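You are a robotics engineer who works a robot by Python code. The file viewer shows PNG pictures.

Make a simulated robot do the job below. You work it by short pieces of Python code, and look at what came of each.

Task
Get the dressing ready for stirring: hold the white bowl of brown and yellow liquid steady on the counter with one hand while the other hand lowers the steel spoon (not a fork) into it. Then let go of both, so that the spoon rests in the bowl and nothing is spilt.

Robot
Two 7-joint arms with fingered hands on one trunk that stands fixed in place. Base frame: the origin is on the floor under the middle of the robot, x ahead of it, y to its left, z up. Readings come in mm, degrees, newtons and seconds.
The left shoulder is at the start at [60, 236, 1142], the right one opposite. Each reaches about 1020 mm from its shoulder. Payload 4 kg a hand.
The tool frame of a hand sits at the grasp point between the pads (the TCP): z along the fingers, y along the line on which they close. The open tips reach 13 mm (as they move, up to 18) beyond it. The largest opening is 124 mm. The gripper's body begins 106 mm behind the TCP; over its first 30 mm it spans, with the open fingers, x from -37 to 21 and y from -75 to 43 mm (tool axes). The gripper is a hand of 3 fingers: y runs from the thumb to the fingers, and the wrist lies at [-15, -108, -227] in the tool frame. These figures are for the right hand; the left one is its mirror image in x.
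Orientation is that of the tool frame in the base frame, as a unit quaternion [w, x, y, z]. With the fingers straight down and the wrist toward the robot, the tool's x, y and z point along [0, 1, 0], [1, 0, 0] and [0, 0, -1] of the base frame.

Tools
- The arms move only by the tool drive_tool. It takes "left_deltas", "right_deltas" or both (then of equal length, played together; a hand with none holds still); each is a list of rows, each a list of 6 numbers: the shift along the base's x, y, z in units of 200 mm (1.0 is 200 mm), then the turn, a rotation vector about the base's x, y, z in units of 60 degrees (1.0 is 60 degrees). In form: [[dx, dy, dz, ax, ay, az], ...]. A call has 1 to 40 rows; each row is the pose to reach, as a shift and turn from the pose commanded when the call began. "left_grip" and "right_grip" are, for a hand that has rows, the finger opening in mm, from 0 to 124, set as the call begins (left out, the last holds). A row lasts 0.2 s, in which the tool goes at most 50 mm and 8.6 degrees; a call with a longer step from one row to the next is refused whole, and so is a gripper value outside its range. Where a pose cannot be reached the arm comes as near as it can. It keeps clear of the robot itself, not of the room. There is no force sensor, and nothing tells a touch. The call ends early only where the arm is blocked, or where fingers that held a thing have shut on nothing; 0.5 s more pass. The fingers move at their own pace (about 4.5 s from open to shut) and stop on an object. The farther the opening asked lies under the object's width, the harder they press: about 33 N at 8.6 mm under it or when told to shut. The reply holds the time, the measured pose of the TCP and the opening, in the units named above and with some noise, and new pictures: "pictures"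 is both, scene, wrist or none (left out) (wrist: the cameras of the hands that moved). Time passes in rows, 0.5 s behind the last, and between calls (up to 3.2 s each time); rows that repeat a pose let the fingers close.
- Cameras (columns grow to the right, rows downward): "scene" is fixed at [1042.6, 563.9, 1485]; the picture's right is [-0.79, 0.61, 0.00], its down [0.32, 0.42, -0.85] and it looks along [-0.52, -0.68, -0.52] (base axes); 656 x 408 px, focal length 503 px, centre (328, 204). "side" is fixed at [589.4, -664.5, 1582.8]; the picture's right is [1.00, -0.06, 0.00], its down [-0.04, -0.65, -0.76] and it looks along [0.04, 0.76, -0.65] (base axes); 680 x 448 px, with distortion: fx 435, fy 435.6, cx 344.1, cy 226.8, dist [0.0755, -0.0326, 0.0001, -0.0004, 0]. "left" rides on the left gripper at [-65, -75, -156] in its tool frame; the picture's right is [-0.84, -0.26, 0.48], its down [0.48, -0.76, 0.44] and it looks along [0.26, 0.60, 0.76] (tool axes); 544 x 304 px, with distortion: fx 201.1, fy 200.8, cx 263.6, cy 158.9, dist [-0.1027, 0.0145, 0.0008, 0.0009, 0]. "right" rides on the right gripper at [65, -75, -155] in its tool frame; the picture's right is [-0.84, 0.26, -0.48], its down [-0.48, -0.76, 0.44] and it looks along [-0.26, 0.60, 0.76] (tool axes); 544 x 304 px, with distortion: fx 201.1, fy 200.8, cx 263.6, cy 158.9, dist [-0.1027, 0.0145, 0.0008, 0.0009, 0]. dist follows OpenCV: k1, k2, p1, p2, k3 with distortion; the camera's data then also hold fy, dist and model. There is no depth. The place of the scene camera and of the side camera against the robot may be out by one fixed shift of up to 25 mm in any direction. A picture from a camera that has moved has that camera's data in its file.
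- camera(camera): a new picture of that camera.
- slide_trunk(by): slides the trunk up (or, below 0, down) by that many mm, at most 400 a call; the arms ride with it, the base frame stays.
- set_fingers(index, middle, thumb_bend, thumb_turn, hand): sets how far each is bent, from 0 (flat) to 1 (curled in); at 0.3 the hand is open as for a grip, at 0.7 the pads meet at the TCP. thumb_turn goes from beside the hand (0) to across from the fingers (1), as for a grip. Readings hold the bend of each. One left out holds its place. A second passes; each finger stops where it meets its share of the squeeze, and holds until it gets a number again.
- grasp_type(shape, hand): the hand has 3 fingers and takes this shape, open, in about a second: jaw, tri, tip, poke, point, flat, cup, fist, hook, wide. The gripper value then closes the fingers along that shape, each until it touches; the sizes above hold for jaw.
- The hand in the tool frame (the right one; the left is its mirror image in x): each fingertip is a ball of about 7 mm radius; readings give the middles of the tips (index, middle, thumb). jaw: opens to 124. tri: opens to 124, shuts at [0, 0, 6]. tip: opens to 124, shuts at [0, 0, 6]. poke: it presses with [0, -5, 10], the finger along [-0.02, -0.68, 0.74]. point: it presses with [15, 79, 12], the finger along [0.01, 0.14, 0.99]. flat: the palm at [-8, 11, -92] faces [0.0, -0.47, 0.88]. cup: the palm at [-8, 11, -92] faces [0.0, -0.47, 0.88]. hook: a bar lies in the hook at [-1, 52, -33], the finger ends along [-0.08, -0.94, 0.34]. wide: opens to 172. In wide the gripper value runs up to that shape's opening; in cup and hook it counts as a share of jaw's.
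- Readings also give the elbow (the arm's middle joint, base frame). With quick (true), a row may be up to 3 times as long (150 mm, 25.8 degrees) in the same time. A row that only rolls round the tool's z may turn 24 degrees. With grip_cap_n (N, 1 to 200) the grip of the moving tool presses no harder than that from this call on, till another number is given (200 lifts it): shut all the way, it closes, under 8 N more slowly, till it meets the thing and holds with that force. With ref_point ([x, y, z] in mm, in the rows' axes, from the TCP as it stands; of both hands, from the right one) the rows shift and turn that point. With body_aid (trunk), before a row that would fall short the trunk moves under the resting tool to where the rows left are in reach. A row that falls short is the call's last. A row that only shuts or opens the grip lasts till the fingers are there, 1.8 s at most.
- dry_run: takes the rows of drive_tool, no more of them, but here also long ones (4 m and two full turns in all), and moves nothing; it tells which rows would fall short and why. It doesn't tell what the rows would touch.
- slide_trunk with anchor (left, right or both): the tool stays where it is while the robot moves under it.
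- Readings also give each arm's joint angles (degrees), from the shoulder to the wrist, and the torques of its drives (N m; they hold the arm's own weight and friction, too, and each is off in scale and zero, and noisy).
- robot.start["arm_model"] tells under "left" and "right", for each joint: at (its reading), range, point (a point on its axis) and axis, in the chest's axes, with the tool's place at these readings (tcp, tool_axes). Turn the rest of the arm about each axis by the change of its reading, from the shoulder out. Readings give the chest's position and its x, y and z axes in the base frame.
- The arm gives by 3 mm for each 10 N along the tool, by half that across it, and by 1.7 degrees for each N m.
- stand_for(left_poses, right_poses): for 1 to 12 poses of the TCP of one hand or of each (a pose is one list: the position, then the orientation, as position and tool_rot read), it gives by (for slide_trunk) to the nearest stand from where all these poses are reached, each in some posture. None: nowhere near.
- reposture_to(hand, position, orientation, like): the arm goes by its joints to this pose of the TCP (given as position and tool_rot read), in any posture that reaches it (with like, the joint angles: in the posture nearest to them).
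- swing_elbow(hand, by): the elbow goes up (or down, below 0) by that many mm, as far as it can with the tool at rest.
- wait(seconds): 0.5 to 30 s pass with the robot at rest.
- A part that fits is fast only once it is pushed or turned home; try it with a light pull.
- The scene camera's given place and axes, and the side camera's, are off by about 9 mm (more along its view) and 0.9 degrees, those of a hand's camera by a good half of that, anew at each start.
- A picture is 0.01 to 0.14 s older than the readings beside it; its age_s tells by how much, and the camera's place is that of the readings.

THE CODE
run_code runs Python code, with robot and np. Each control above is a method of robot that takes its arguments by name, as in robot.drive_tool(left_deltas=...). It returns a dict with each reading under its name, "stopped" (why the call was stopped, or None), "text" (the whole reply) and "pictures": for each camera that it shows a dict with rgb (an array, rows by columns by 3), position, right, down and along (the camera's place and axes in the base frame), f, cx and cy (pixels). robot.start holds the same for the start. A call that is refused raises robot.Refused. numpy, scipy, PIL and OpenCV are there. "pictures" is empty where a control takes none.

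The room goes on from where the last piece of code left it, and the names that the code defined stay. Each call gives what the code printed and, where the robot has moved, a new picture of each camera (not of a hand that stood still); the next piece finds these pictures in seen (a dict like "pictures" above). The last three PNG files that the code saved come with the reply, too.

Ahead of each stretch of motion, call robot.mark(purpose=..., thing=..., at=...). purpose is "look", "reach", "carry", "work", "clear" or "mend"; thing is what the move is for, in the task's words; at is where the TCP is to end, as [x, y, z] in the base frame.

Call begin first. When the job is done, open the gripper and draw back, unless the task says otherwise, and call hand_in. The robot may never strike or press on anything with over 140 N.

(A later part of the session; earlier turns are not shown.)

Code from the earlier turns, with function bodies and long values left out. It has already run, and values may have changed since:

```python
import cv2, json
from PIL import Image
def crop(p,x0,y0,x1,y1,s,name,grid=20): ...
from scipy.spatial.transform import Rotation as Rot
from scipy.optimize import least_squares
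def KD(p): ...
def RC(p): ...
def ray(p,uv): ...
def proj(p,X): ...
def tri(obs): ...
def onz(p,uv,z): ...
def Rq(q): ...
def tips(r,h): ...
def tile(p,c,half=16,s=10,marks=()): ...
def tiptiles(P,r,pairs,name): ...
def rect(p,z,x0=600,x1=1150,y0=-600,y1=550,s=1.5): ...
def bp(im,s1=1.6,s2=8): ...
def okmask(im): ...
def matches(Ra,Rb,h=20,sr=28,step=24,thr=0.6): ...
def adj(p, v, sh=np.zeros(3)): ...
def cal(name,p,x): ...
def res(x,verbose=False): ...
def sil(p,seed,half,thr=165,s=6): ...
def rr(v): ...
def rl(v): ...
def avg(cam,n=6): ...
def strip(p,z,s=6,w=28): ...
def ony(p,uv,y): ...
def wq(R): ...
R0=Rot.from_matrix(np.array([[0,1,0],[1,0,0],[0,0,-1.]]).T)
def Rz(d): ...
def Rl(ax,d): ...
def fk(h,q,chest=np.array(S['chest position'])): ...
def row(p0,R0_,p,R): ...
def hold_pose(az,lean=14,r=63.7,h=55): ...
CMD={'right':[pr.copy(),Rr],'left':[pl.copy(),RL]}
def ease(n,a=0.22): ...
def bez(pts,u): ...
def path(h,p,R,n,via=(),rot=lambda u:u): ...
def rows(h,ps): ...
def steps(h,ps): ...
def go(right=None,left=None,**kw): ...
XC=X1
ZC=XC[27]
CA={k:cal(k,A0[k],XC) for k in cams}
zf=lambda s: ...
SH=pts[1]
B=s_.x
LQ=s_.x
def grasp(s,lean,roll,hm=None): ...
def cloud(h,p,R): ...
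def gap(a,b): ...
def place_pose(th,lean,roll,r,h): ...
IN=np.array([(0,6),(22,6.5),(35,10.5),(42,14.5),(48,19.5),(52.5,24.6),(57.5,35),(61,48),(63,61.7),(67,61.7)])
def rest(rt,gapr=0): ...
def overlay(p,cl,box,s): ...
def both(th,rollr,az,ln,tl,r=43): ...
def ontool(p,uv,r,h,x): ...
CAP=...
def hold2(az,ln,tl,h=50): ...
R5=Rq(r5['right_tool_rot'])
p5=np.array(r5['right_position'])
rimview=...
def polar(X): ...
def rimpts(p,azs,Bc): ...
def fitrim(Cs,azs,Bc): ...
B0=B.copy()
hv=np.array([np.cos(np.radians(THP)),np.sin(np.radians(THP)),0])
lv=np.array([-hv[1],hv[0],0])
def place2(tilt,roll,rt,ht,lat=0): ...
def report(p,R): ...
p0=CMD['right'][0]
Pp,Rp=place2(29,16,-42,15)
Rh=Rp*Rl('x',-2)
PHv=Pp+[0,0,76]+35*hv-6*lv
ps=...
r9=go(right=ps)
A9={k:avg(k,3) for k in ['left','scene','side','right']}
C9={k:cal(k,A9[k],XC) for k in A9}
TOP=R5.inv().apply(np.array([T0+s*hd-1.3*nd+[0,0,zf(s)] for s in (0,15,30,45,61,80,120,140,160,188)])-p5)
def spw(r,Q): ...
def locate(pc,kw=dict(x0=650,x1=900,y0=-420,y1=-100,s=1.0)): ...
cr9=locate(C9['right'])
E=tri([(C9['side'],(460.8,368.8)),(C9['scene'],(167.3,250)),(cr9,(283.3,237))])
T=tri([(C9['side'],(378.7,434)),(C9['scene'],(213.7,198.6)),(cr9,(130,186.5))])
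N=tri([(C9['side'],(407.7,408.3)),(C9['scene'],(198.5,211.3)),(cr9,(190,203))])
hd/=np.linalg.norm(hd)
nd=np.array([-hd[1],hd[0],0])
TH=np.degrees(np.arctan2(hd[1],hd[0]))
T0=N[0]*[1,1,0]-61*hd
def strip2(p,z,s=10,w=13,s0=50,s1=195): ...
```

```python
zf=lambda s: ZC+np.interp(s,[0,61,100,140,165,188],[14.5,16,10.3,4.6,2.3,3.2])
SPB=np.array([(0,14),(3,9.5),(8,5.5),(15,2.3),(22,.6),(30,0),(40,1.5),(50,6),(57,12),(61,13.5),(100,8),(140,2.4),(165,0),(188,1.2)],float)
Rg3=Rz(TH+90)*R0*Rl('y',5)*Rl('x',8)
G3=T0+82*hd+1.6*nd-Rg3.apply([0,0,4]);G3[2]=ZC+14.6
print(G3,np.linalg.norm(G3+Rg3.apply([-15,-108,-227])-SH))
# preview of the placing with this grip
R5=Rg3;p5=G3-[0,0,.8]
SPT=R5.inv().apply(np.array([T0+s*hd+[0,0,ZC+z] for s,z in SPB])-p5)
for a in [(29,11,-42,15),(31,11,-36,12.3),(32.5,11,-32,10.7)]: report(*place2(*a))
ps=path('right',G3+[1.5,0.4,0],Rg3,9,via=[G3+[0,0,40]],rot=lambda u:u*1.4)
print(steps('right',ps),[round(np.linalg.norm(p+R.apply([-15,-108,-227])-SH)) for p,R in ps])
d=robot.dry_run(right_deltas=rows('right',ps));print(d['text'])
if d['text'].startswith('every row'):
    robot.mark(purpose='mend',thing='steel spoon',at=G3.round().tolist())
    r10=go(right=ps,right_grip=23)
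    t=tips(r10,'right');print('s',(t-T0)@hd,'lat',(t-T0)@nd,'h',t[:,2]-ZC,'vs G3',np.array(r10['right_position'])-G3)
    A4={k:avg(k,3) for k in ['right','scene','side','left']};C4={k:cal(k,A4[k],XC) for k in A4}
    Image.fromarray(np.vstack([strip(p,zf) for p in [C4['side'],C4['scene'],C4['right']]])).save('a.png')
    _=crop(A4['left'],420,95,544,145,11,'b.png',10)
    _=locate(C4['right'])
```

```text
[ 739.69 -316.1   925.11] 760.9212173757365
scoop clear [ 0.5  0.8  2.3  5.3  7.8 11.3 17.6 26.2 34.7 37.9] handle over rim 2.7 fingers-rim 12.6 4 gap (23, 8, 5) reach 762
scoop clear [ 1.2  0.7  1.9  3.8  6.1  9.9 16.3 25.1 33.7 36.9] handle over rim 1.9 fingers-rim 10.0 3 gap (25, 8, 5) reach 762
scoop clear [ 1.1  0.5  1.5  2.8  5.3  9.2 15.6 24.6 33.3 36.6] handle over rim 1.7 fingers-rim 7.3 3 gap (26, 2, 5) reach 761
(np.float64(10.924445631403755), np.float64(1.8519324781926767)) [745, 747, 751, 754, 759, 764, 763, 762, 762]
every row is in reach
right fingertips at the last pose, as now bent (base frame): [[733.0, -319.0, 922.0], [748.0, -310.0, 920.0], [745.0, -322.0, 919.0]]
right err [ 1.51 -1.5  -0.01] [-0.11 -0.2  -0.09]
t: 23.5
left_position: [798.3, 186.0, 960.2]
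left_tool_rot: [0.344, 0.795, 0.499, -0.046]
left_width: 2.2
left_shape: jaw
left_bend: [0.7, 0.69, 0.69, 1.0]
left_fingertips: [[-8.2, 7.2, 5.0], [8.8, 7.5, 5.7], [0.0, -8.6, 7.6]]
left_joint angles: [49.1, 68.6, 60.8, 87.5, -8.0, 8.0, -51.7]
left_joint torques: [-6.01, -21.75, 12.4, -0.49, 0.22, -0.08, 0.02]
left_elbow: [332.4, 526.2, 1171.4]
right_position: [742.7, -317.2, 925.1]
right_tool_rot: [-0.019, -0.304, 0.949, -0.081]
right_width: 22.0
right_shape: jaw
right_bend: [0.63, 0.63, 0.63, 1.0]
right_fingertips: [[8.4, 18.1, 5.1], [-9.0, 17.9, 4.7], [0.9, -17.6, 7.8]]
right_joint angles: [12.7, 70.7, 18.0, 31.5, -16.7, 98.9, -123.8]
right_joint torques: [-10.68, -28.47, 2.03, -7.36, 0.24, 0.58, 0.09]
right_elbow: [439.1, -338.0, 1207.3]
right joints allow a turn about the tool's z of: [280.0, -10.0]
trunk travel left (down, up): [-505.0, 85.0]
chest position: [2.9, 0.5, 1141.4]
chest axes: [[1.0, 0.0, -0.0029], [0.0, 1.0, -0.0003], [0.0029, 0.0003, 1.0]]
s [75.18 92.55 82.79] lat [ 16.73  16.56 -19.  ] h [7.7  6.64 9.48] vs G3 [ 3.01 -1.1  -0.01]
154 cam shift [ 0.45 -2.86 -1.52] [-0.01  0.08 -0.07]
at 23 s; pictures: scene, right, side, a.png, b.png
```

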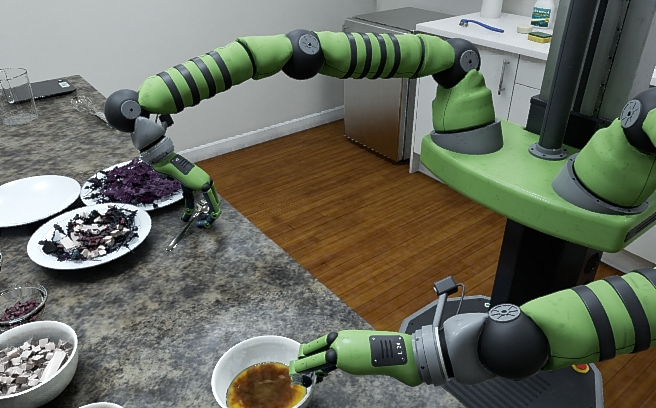

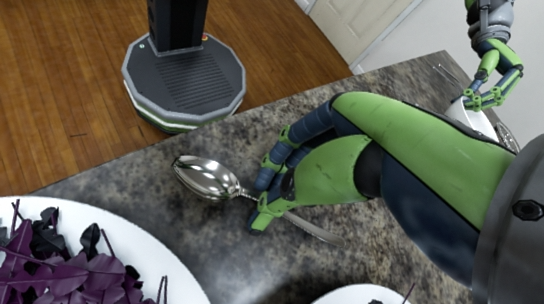

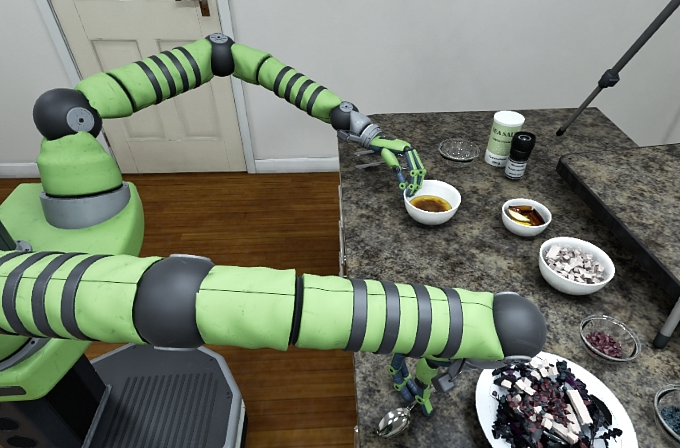

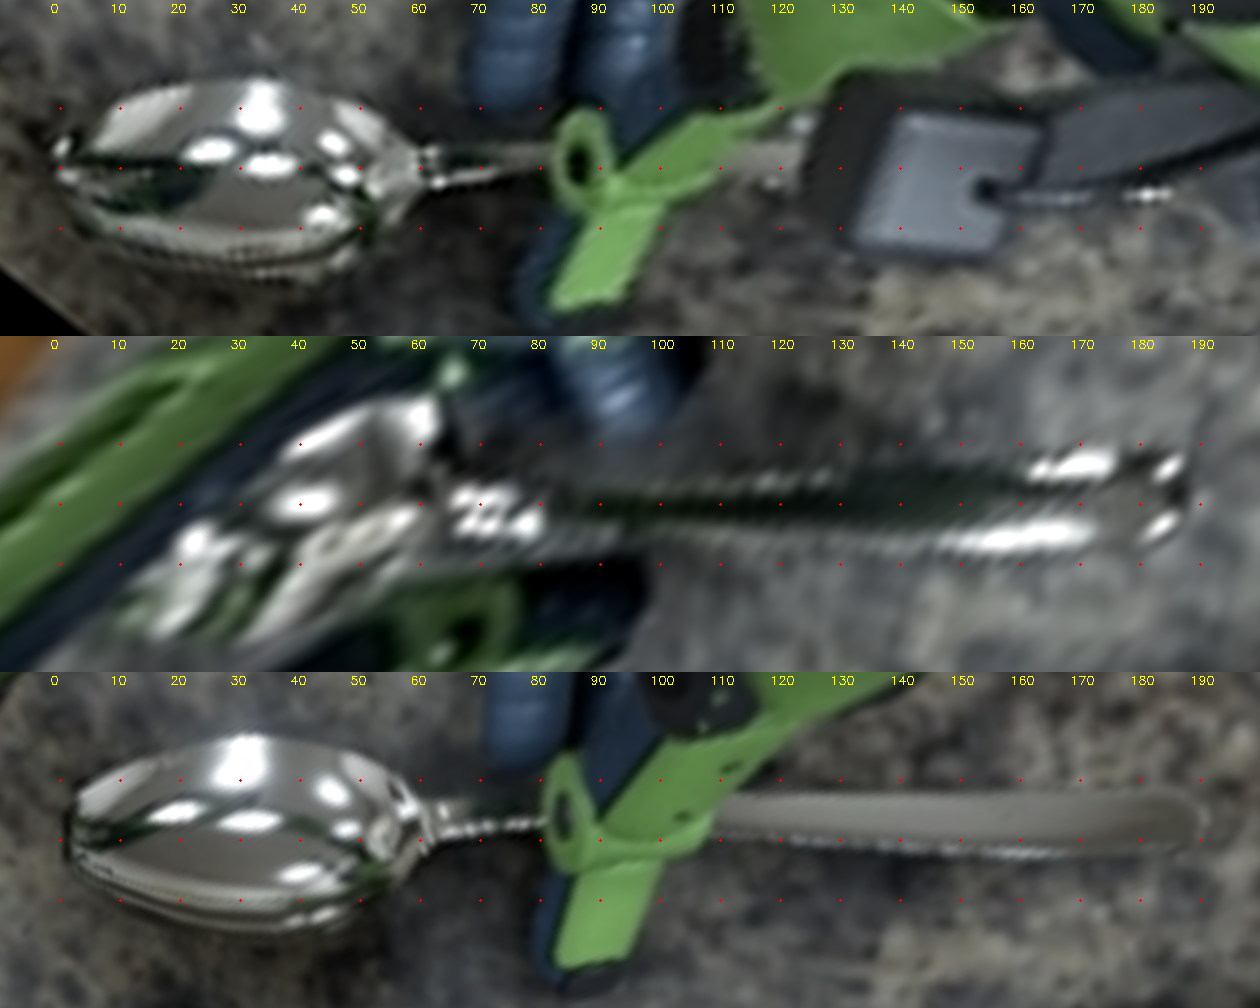

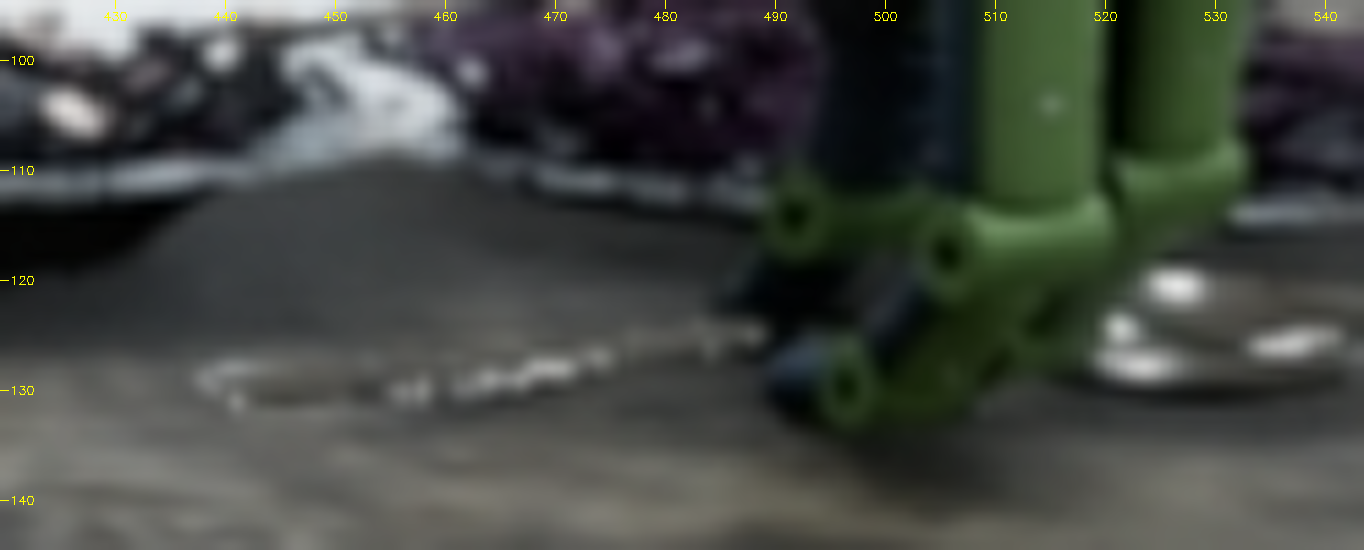

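```python
Ge=CMD['right'][0]+3.5*nd+[0,0,-0.4]
r11=go(right=[(Ge,Rg3)]*6,right_grip=0,grip_cap_n=14)
t=tips(r11,'right');print('s',(t-T0)@hd,'lat',(t-T0)@nd,'h',t[:,2]-ZC)
A11={k:avg(k,3) for k in ['right','scene','side','left']};C11={k:cal(k,A11[k],XC) for k in A11}
cr11=locate(C11['right'])
Image.fromarray(np.vstack([strip(p,zf) for p in [C11['side'],C11['scene'],cr11]])).save('a.png')
a=crop(A11['left'],420,95,544,145,10,'b.png',10);b=crop(A11['scene'],140,185,264,260,10,'b.png',10)
Image.fromarray(np.vstack([a,b])).save('b.png')
_=crop(A11['right'],155,130,365,260,6,'c.png',10)
```

```text
right err [1.83 0.25 0.59] [-0.1  -0.2   0.02]
t: 25.2
left_position: [798.3, 186.0, 960.1]
left_tool_rot: [0.343, 0.794, 0.499, -0.046]
left_width: 2.2
left_shape: jaw
left_bend: [0.7, 0.69, 0.69, 1.0]
left_fingertips: [[-8.2, 7.2, 5.0], [8.0, 7.2, 4.8], [0.0, -8.6, 7.6]]
left_joint angles: [49.0, 68.5, 60.7, 87.5, -8.0, 8.0, -51.7]
left_joint torques: [-6.55, -22.4, 12.48, -0.36, 0.28, -0.13, 0.02]
left_elbow: [332.4, 526.2, 1171.4]
right_position: [741.0, -312.6, 925.3]
right_tool_rot: [-0.019, -0.305, 0.949, -0.081]
right_width: 0.0
right_shape: jaw
right_bend: [0.71, 0.7, 0.71, 1.0]
right_fingertips: [[7.7, 4.2, 3.4], [-9.0, 5.3, 4.9], [-1.3, -3.3, 6.9]]
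right_joint angles: [12.8, 69.7, 18.1, 33.7, -16.5, 97.8, -123.2]
right_joint torques: [-10.54, -29.33, 2.23, -7.38, 0.28, 0.55, 0.12]
right_elbow: [440.8, -336.4, 1214.2]
right joints allow a turn about the tool's z of: [280.0, -10.0]
trunk travel left (down, up): [-505.0, 85.0]
chest position: [3.0, 0.5, 1141.4]
chest axes: [[1.0, 0.0, -0.003], [0.0, 1.0, -0.0003], [0.003, 0.0003, 1.0]]
s [77.43 93.92 86.19] lat [7.93 8.81 0.01] h [11.5   8.44  8.34]
210 cam shift [ 0.33 -0.92 -0.61] [-0.01 -0.07  0.03]
at 25 s; pictures: scene, right, side, a.png, b.png, c.png
```

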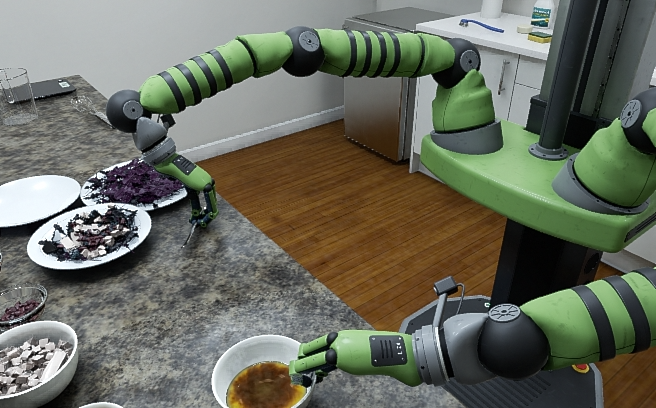

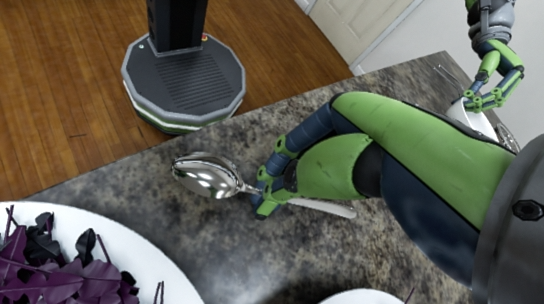

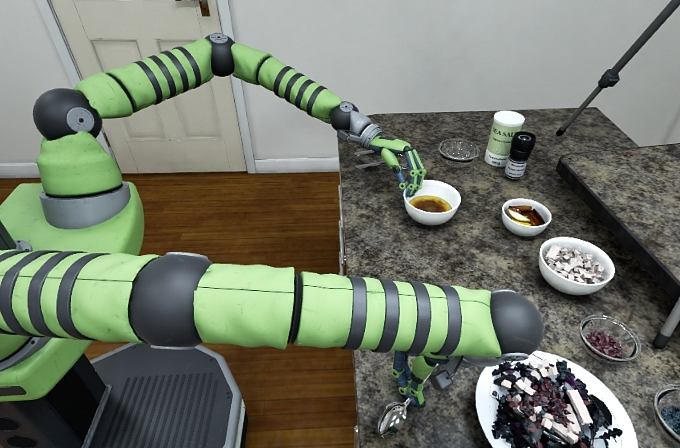

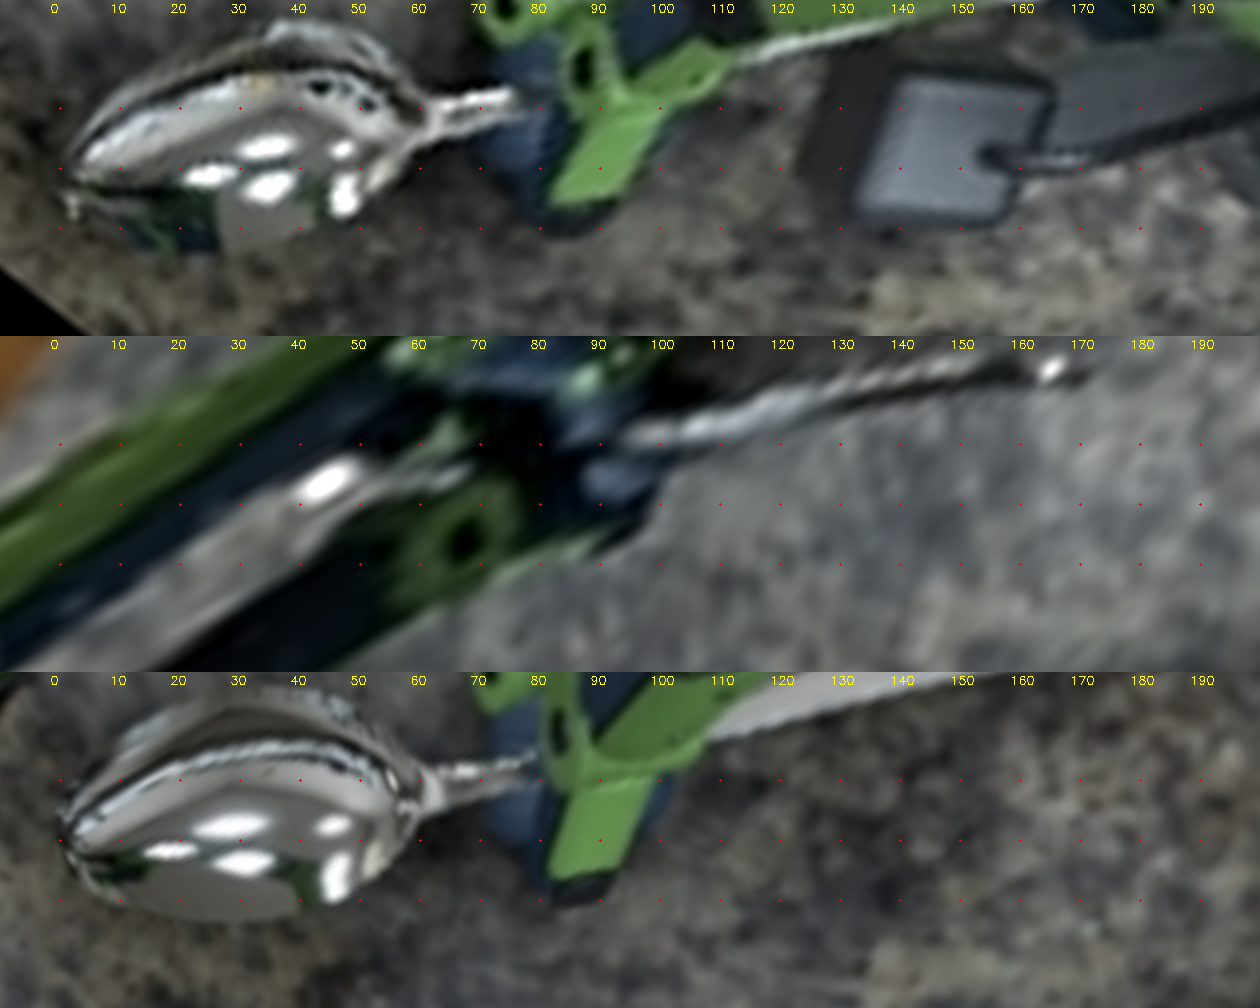

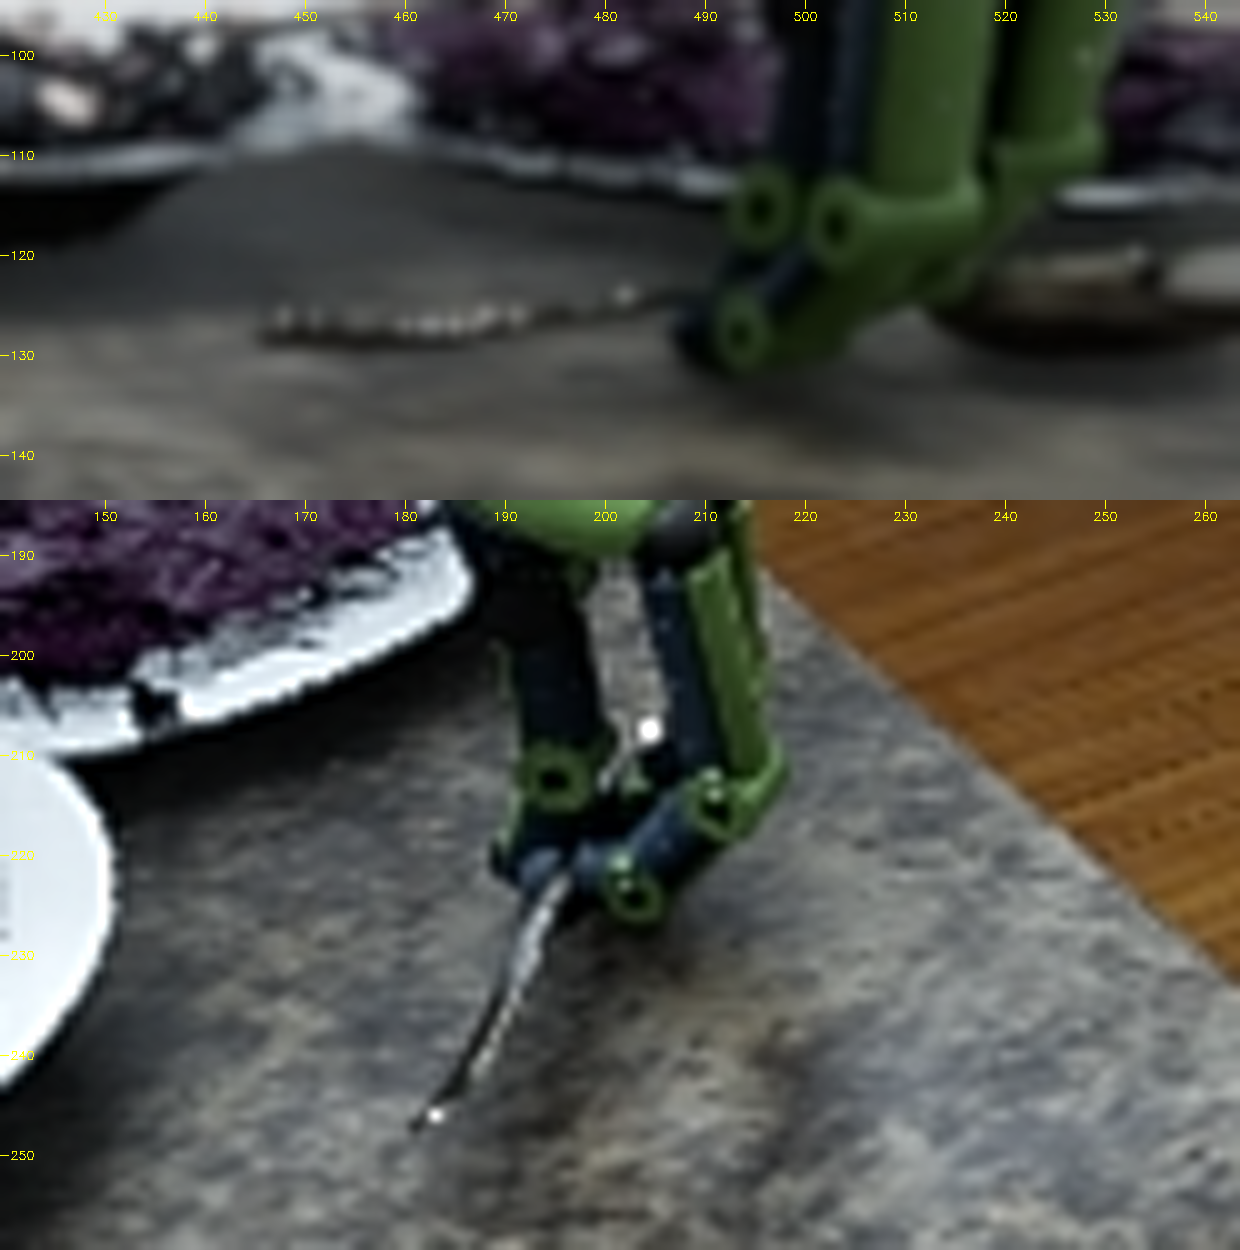

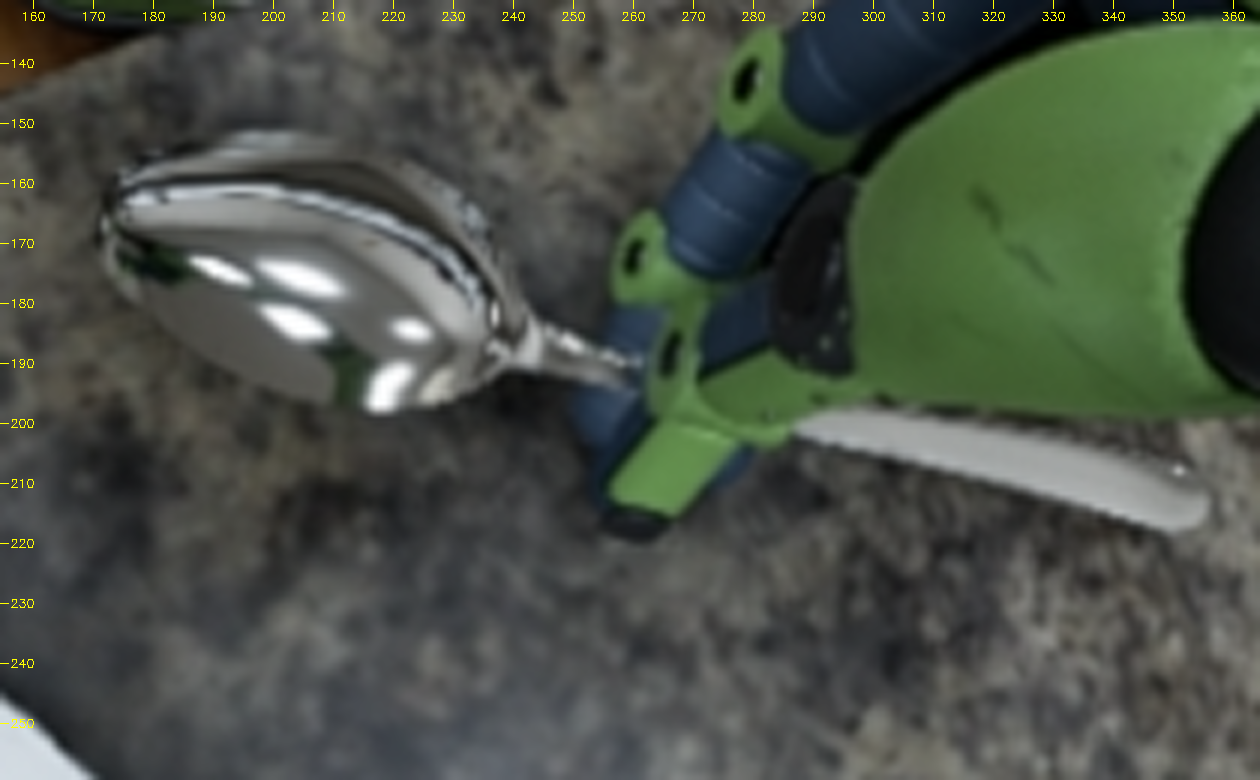

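```python
robot.mark(purpose='carry',thing='steel spoon',at=[872,130,965])
p0=CMD['right'][0]
r12=go(right=path('right',p0+[-4,6,28],Rg3,6))
A12={k:avg(k,3) for k in ['right','scene','side','left']};C12={k:cal(k,A12[k],XC) for k in A12}
a=crop(A12['left'],420,85,544,140,10,'b.png',10);b=crop(A12['scene'],140,175,264,250,10,'b.png',10)
Image.fromarray(np.vstack([a,b])).save('b.png')
_=crop(A12['right'],155,130,365,260,6,'c.png',10)
_=crop(A12['side'],360,345,480,440,9,'a.png',10)
```

```text
right err [ 1.53 -0.55  1.39] [-0.1  -0.2   0.02]
t: 27.1
left_position: [798.4, 186.0, 960.2]
left_tool_rot: [0.343, 0.794, 0.499, -0.046]
left_width: 1.8
left_shape: jaw
left_bend: [0.7, 0.69, 0.69, 1.0]
left_fingertips: [[-8.2, 7.2, 5.0], [8.8, 7.8, 4.7], [0.0, -8.6, 7.6]]
left_joint angles: [49.0, 68.6, 60.8, 87.5, -8.0, 8.0, -51.7]
left_joint torques: [-6.13, -22.6, 12.12, -0.18, 0.25, -0.13, 0.04]
left_elbow: [332.4, 526.2, 1171.4]
right_position: [736.7, -307.4, 954.1]
right_tool_rot: [-0.019, -0.305, 0.949, -0.081]
right_width: 0.0
right_shape: jaw
right_bend: [0.71, 0.7, 0.72, 1.0]
right_fingertips: [[8.6, 2.4, 5.0], [-9.0, 5.3, 4.9], [-1.3, -3.3, 6.9]]
right_joint angles: [12.3, 66.3, 18.6, 37.1, -15.9, 98.0, -121.6]
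right_joint torques: [-10.66, -28.84, 2.52, -7.83, 0.31, 0.62, 0.14]
right_elbow: [431.7, -342.0, 1235.9]
right joints allow a turn about the tool's z of: [280.0, -10.0]
trunk travel left (down, up): [-505.0, 85.0]
chest position: [3.0, 0.5, 1141.4]
chest axes: [[1.0, 0.0, -0.0029], [0.0, 1.0, -0.0003], [0.0029, 0.0003, 1.0]]
at 27 s; pictures: scene, right, side, b.png, c.png, a.png
```

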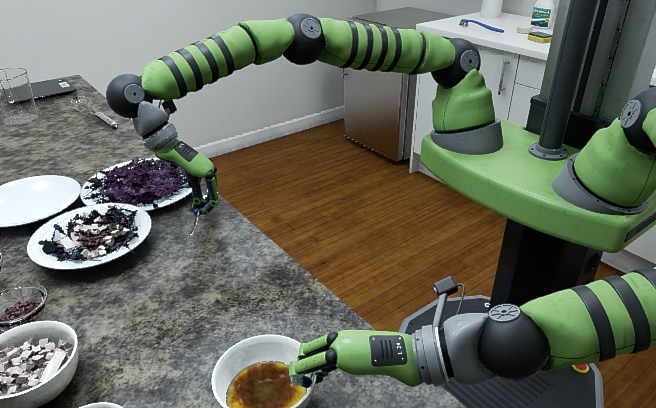

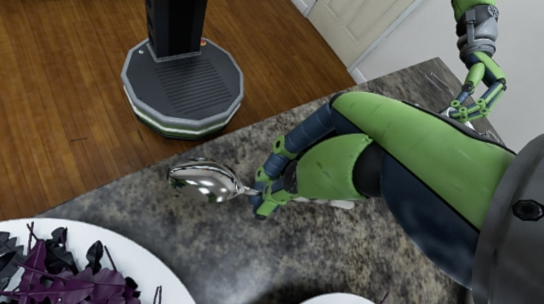

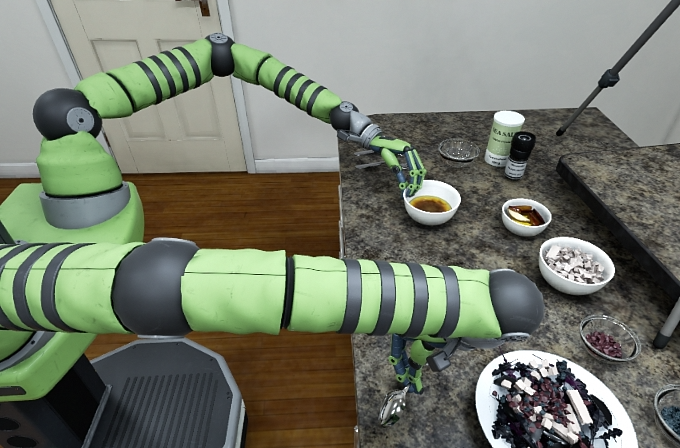

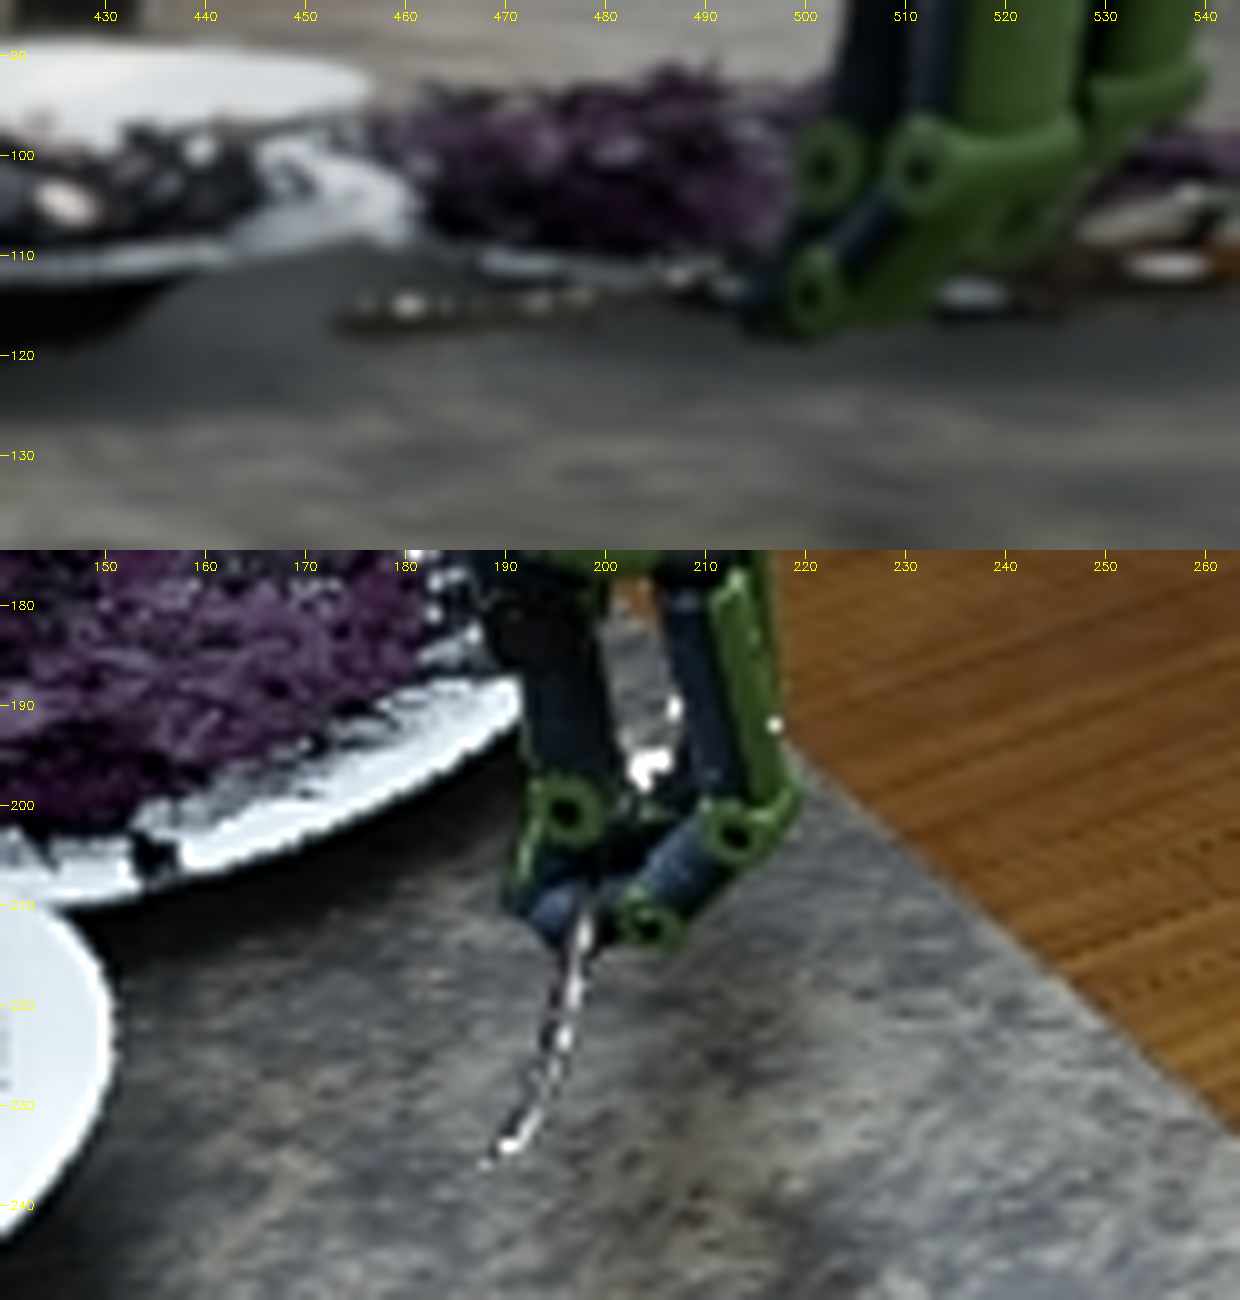

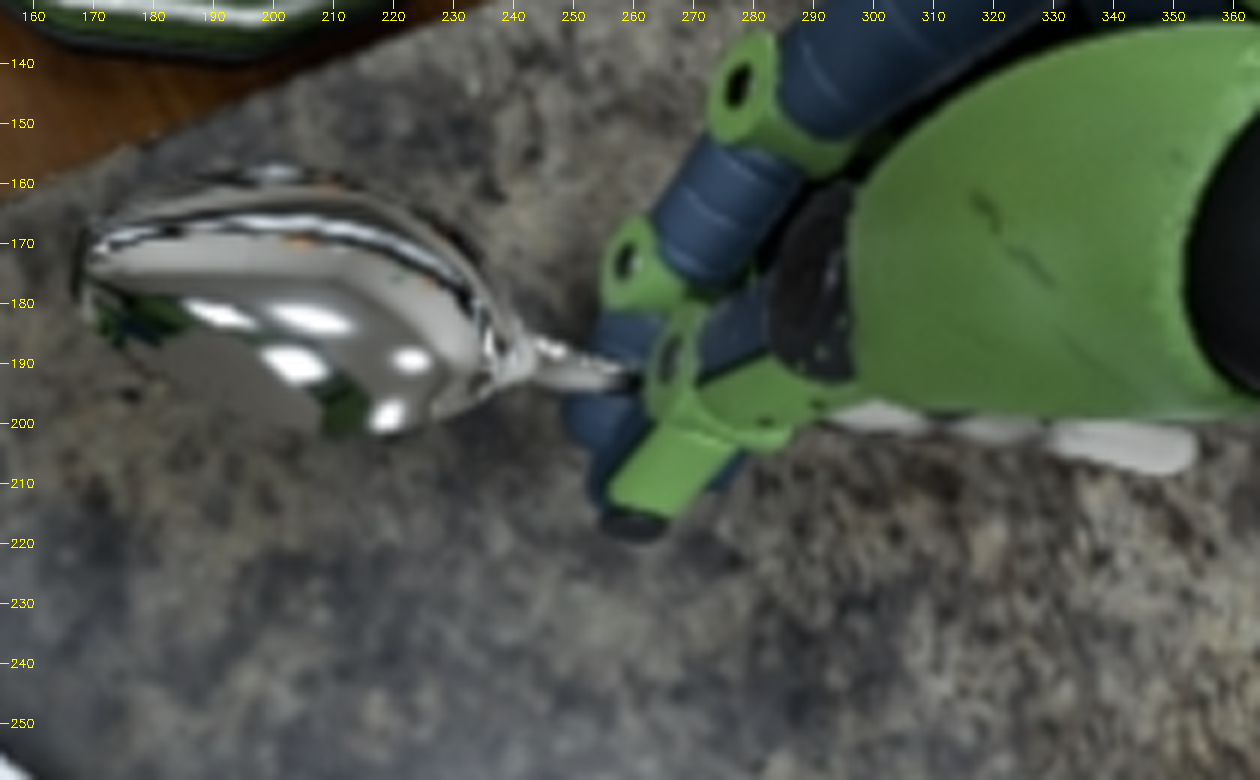

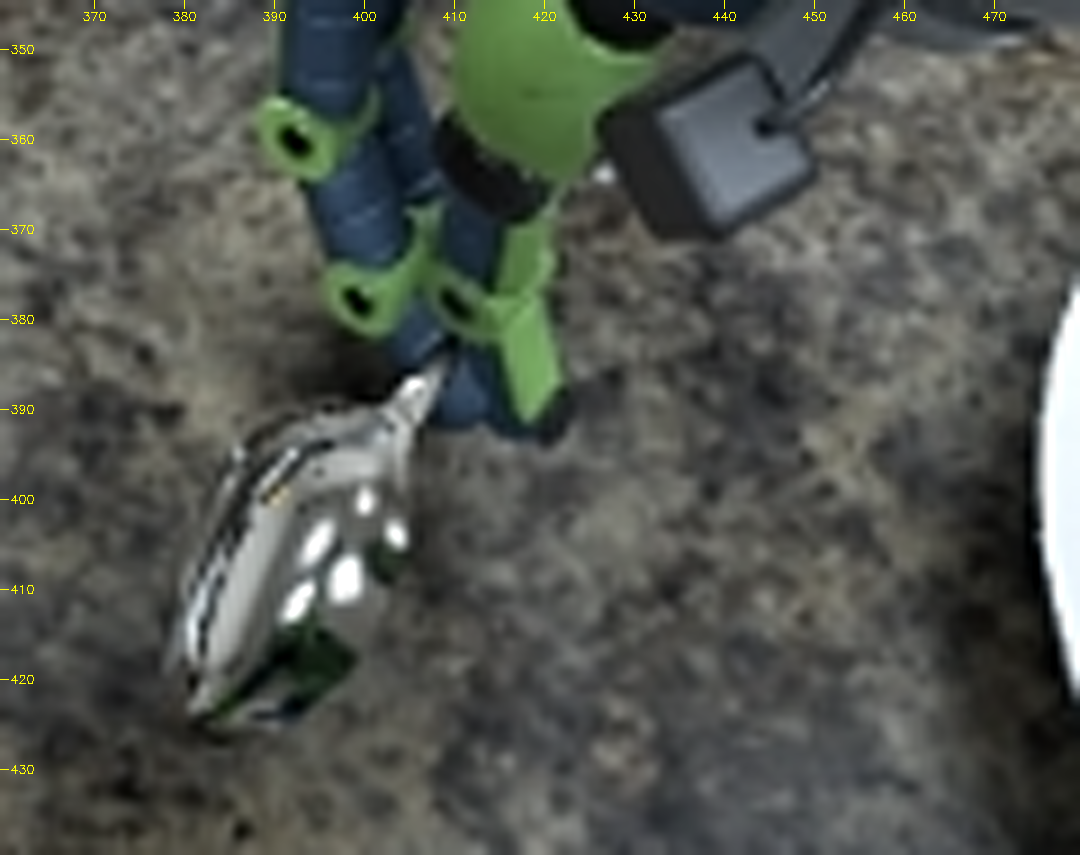

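```python
# spoon model in its own frame (x from tip to handle end, z up as it lay on the counter)
sr=np.array([0,1,3,7,12,20,30,38,45,51,56,60.]);wr=np.array([0,4,7,11,14,17,18.4,17.6,15,11,6,2.7])
ss=np.linspace(0,60,121);RIM=np.vstack([np.c_[ss,sg*np.interp(ss,sr,wr),14.5+ss*1.2/60] for sg in(1,-1)])
sh=np.linspace(60,188,257);HL=np.c_[sh,0*sh,zf(sh)-ZC-1]
SURF=np.array([(s,np.interp(s,sr,wr)*np.sin(a),(14.5+s*.02)-((14.5+s*.02)-np.interp(s,*SPB.T))*np.cos(a)**1.3) for s in np.linspace(0,60,21) for a in np.linspace(-1.57,1.57,15)])
def inhand(v,Q): return Rot.from_euler('ZYX',v[3:],degrees=True).apply(Q-[84,0,11.5])@np.diag([-1,1,-1.])+v[:3]
def fitspoon(Cs,r,obs,v0):
    def f(v):
        o=[]
        for k,kind,uv in obs:
            uv=np.array(uv,float).reshape(-1,2)
            if isinstance(kind,str):
                U=proj(Cs[k],spw(r,inhand(v,RIM if kind=='rim' else HL)));o.append(np.linalg.norm(uv[:,None]-U[None],axis=2).min(1))
            else: o.append((proj(Cs[k],spw(r,inhand(v,np.array([kind],float))))-uv).ravel())
        return np.concatenate(o)
    s=least_squares(f,v0,loss='soft_l1',diff_step=None);return s.x,np.sqrt(np.mean(s.fun**2))
END=(188,0,2.2);NECK=(60,0,15.5)
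obs=[('right',END,(354,204.5)),('scene',END,(187.7,236.2)),('left',END,(452.5,117)),('right',NECK,(241.5,188.5)),('side',NECK,(404,390.8)),
('right','rim',[(166.5,176),(169.5,168),(180,161.5),(190,158),(201,156.7),(212,158.5),(222,163.5),(232,172.5),(237,180),(232,198),(221,201.8),(211,202.3),(172,187)]),
('side','rim',[(380,423),(378,417),(381,406),(386,395),(392,390.5),(405,405),(398.8,418),(392,425),(384,425.6)]),
('scene','h',[(198,213),(197,219),(195.7,223.5),(193.3,230.5)]),('left','h',[(487.3,112),(477,114),(460,115.5)])]
for r0_ in (25,45,60):
    V,e=fitspoon(C12,r12,obs,[0,10,-3,17,0,r0_]);print(V,e)
V,e=fitspoon(C12,r12,obs,[0,10,-3,17,0,45])
def showspoon(Cs,r,V,name):
    W=spw(r,inhand(V,np.vstack([RIM[::6],HL[::16]])));vis=[]
    for k,p in Cs.items():
        hf={'side':45,'scene':60}.get(k,120)
        vis.append(tile(p,proj(p,W).mean(0),hf,360//hf,[(u,v,.2 if k=='side' else .34) for u,v in proj(p,W)]))
    Image.fromarray(np.vstack([np.hstack(vis[i:i+2]) for i in range(0,len(vis),2)])).save(name)
showspoon(C12,r12,V,'a.png')
R12=Rq(r12['right_tool_rot']);p12=np.array(r12['right_position'])
for n,o in [('mDIP',[('scene',(204.3,212.3)),('left',(500.7,113.8))]),('mPIP',[('scene',(213,202.8)),('left',(511,101.3))]),('iDIP',[('right',(258.7,173)),('side',(399.3,377.7))]),('iPIP',[('right',(277.5,144)),('side',(392.2,360))]),('thIP',[('scene',(196,200.6)),('left',(501.7,101))])]:
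    print(n,R12.inv().apply(tri([(C12[k],u) for k,u in o])[0]-p12))
print(inhand(V,np.array([(0,0,14.5),NECK,END])))
```

```text
[ 3.65 10.33 -6.73 14.15 -8.66 36.57] 0.8992358937660684
[ 3.53 10.18 -6.89 14.11 -8.39 38.59] 0.8988569531921548
[ 3.62 10.28 -6.79 14.13 -8.57 37.34] 0.8980686113418466
mDIP [-12.98  26.24  -3.64]
mPIP [-13.54  46.74 -34.47]
iDIP [ 19.53  17.35 -15.77]
iPIP [ 22.29  31.22 -44.07]
thIP [ -4.32   4.1  -19.83]
[[ 84.   -11.97   3.05]
 [ 26.4    1.86  -6.48]
 [-95.87  41.14 -14.88]]
at 27 s; pictures: a.png
```

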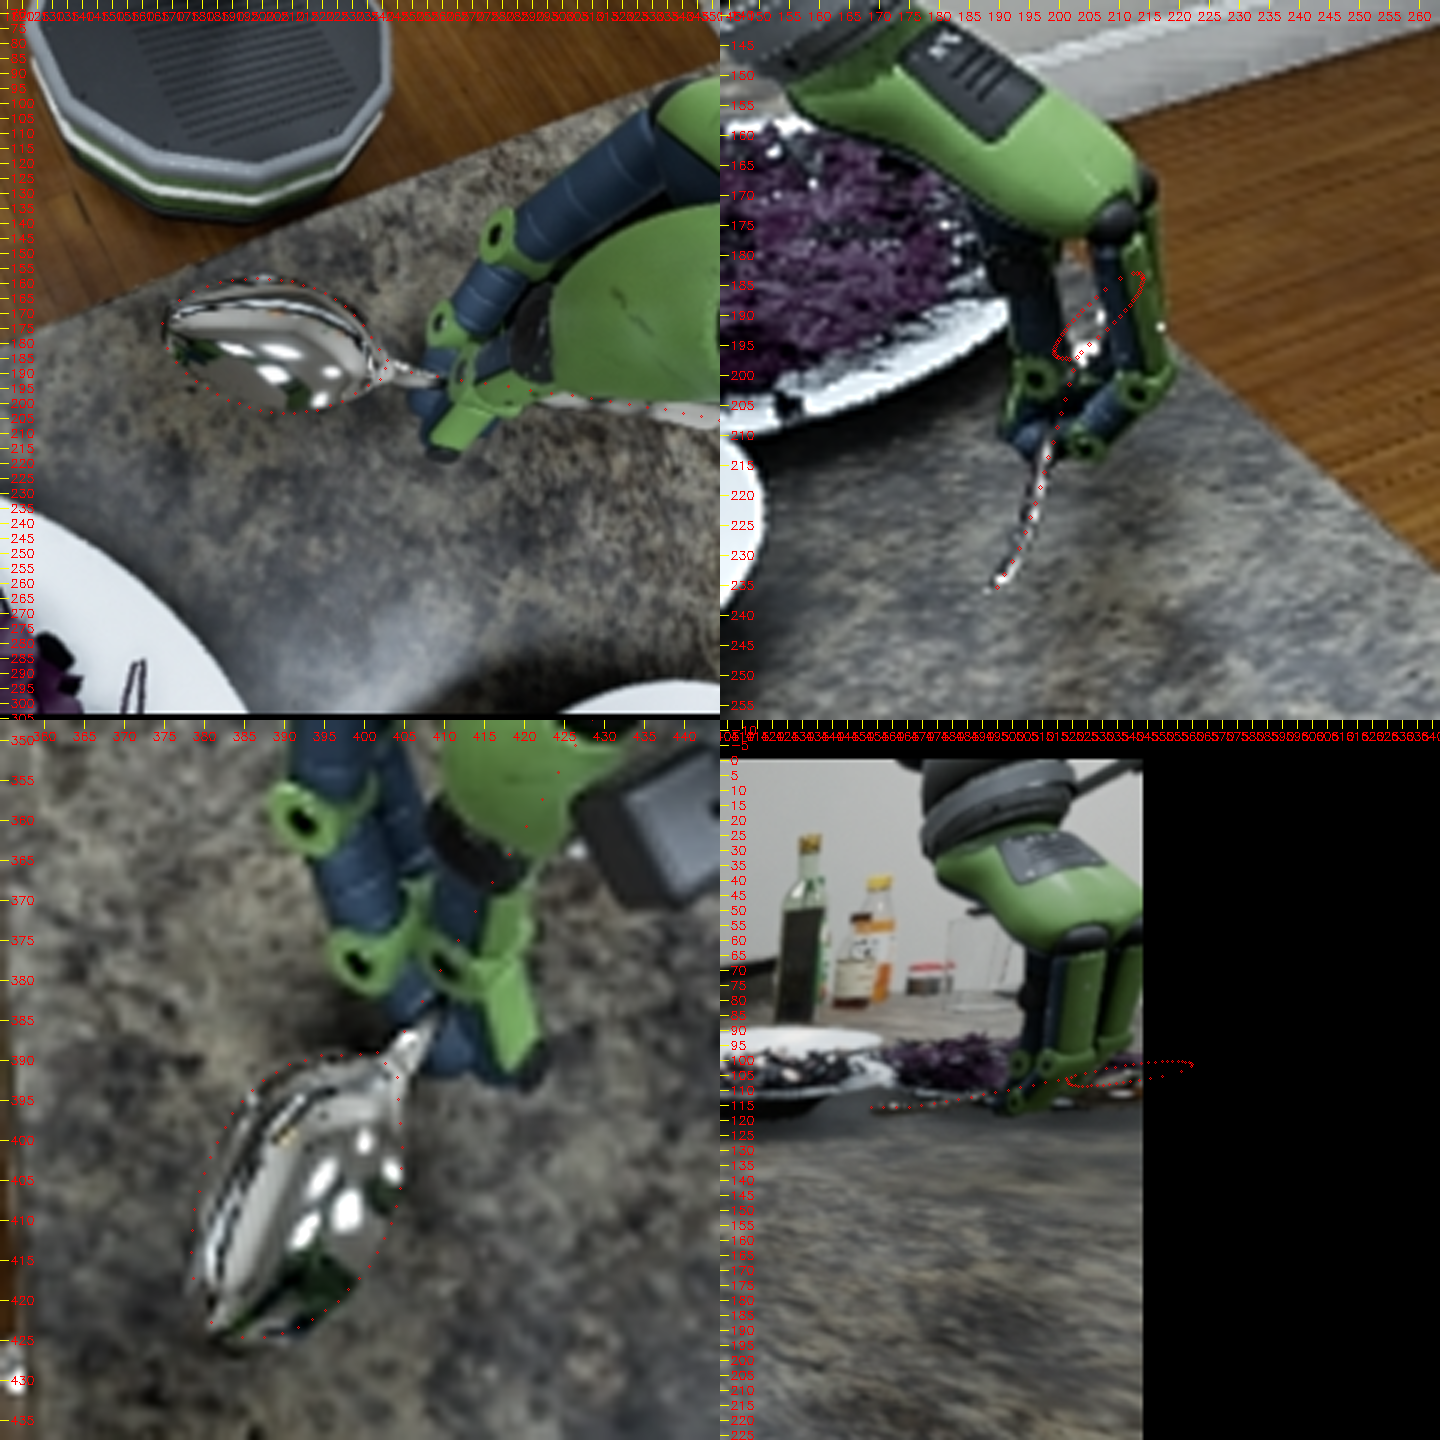

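```python
from scipy.optimize import minimize
BODY=CAP[9:]
def caps(yf,yt):
    a=yf-4
    iT,iD,iP=(8.3,yf-1,5),(12,18+.9*a,-15),(14,31+.65*a,-44);mT,mD,mP=(-9,yf+1,5),(-10,29+.72*a,-7-.33*a),(-10,49.5+.55*a,-37.6-.2*a)
    tT,tI,tM=(0,yt,7.3),(2,yt*.8+9,-20),(4,yt*.5-3,-64)
    return [(iT,iD,7),(iD,iP,8),(iP,(12,36,-100),10),(mT,mD,7.3),(mD,mP,8.5),(mP,(-10,40,-103),10),((0,yt-1.5,8.5),tI,8),(tI,tM,10),(tM,(6,-30,-115),16)]+BODY
def local(cs):
    return np.array([[*(np.array(a)*(1-u)+np.array(b)*u),r] for a,b,r in cs for u in np.linspace(0,1,8)])
def world(L,p,R): return np.c_[p+R.apply(L[:,:3]),L[:,3]]
tt=np.linspace(0,1,200);INs=IN[:-1].copy();INs[-1]=(63,60);INs=np.vstack([INs,(63.6,61.3),(65,61.8),(66.3,61.3),(66.9,60)])
cum=np.r_[0,np.cumsum(np.linalg.norm(np.diff(INs,axis=0),axis=1))];WALL=np.c_[np.interp(tt*cum[-1],cum,INs[:,0]),np.interp(tt*cum[-1],cum,INs[:,1])]
def dbowl(X):
    q=polar(X)[:,[0,2]];d=np.linalg.norm(q[:,None]-WALL[None],axis=2).min(1)
    return np.where((q[:,0]<66.9)&(q[:,1]<np.interp(q[:,0],*INs.T)),-d,d)
LC=local(caps(4,-3.3));LO=local(caps(27,-12))
LL=local(caps(7.3,-8.6))*[-1,1,1,1];WL=world(LL,np.array(r12['left_position']),Rq(r12['left_tool_rot']))
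def metrics(p,R,V):
    sc=dbowl(p+R.apply(inhand(V,SURF))).min();Hh=p+R.apply(inhand(V,HL));dh=dbowl(Hh)-2.5
    m=dict(scoop=sc,handle=dh.min(),s_rim=sh[dh.argmin()])
    for n,L in(('shut',LC),('open',LO)):
        W=world(L,p,R);m[n]=(dbowl(W[:72,:3])-W[:72,3]).min();m['liq_'+n]=(W[:,2]-W[:,3]).min()-LQ[2]-.5
        m['gap_'+n]=(np.linalg.norm(W[:,None,:3]-WL[None,:,:3],axis=2)-W[:,None,3]-WL[None,:,3]).min()
    m['reach']=np.linalg.norm(p+R.apply([-15,-108,-227])-SH)
    a,b,c=p+R.apply(inhand(V,np.array([(15,0,8),(115,0,7),(15,10,8)],float)));d=(b-a)[:2];d/=np.linalg.norm(d);n=np.array([-d[1],d[0]])
    m['off']=(a[:2]-B[:2])@n;m['roll']=np.degrees(np.arccos((c-a)[:2]@n/10));m['th']=np.degrees(np.arctan2(d[1],d[0]))
    m['rtip']=((p+R.apply(inhand(V,np.array([(0,0,14.)]))))[0,:2]-B[:2])@d
    return m
def pose(x): return np.array([B[0],B[1],ZC])+x[:3],Rz(x[3])*R0*Rl('y',x[4])*Rl('x',x[5])
def solve(V,x0,hgap=2,srim=106):
    def f(x):
        m=metrics(*pose(x),V);P_=lambda v:max(v,0)
        return [3*(m['scoop']-.8),2*(m['handle']-hgap),1.0*P_(srim-m['s_rim']),P_(6-m['shut']),P_(5-m['open']),.7*P_(11-m['liq_shut']),.7*P_(11-m['liq_open']),.5*P_(24-m['gap_shut']),.5*P_(22-m['gap_open']),P_(m['reach']-761),.12*m['off'],.08*(m['roll']-30)]
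    s=minimize(lambda x:np.sum(np.square(f(x))),x0,method='Nelder-Mead',options=dict(maxfev=1500,initial_simplex=np.vstack([x0,x0+4*np.eye(6)])))
    print(s.x,round(s.fun,1),{k:round(float(v),1) for k,v in metrics(*pose(s.x),V).items()});return s.x
xa=solve(V,np.array([12,-38,50,22,-22,-4.]))
xb=solve(V,xa,hgap=6)
xc=solve(V,xa,hgap=10)
```

```text
[-16.18 -29.26  52.63  -5.81  -6.53  -3.61] 1.8 {'scoop': 0.7, 'handle': 2.1, 's_rim': 123.5, 'shut': 12.1, 'liq_shut': 10.7, 'gap_shut': 26.9, 'open': 8.4, 'liq_open': 10.2, 'gap_open': 26.9, 'reach': 761.2, 'off': -7.1, 'roll': 40.5, 'th': -81.5, 'rtip': -56.7}
[ -6.55 -28.4   53.66   0.39  -9.69  -5.5 ] 0.9 {'scoop': 0.8, 'handle': 6.0, 's_rim': 124.0, 'shut': 12.7, 'liq_shut': 11.7, 'gap_shut': 24.6, 'open': 9.2, 'liq_open': 10.9, 'gap_open': 24.6, 'reach': 761.0, 'off': -0.4, 'roll': 41.5, 'th': -75.4, 'rtip': -56.5}
[  2.19 -27.56  57.51  16.47 -11.29  -3.25] 0.5 {'scoop': 0.8, 'handle': 10.0, 's_rim': 124.5, 'shut': 14.0, 'liq_shut': 15.8, 'gap_shut': 37.1, 'open': 10.2, 'liq_open': 15.3, 'gap_open': 36.2, 'reach': 761.0, 'off': 0.9, 'roll': 38.8, 'th': -58.8, 'rtip': -57.1}
at 27 s; pictures: none, as the robot has not moved
```

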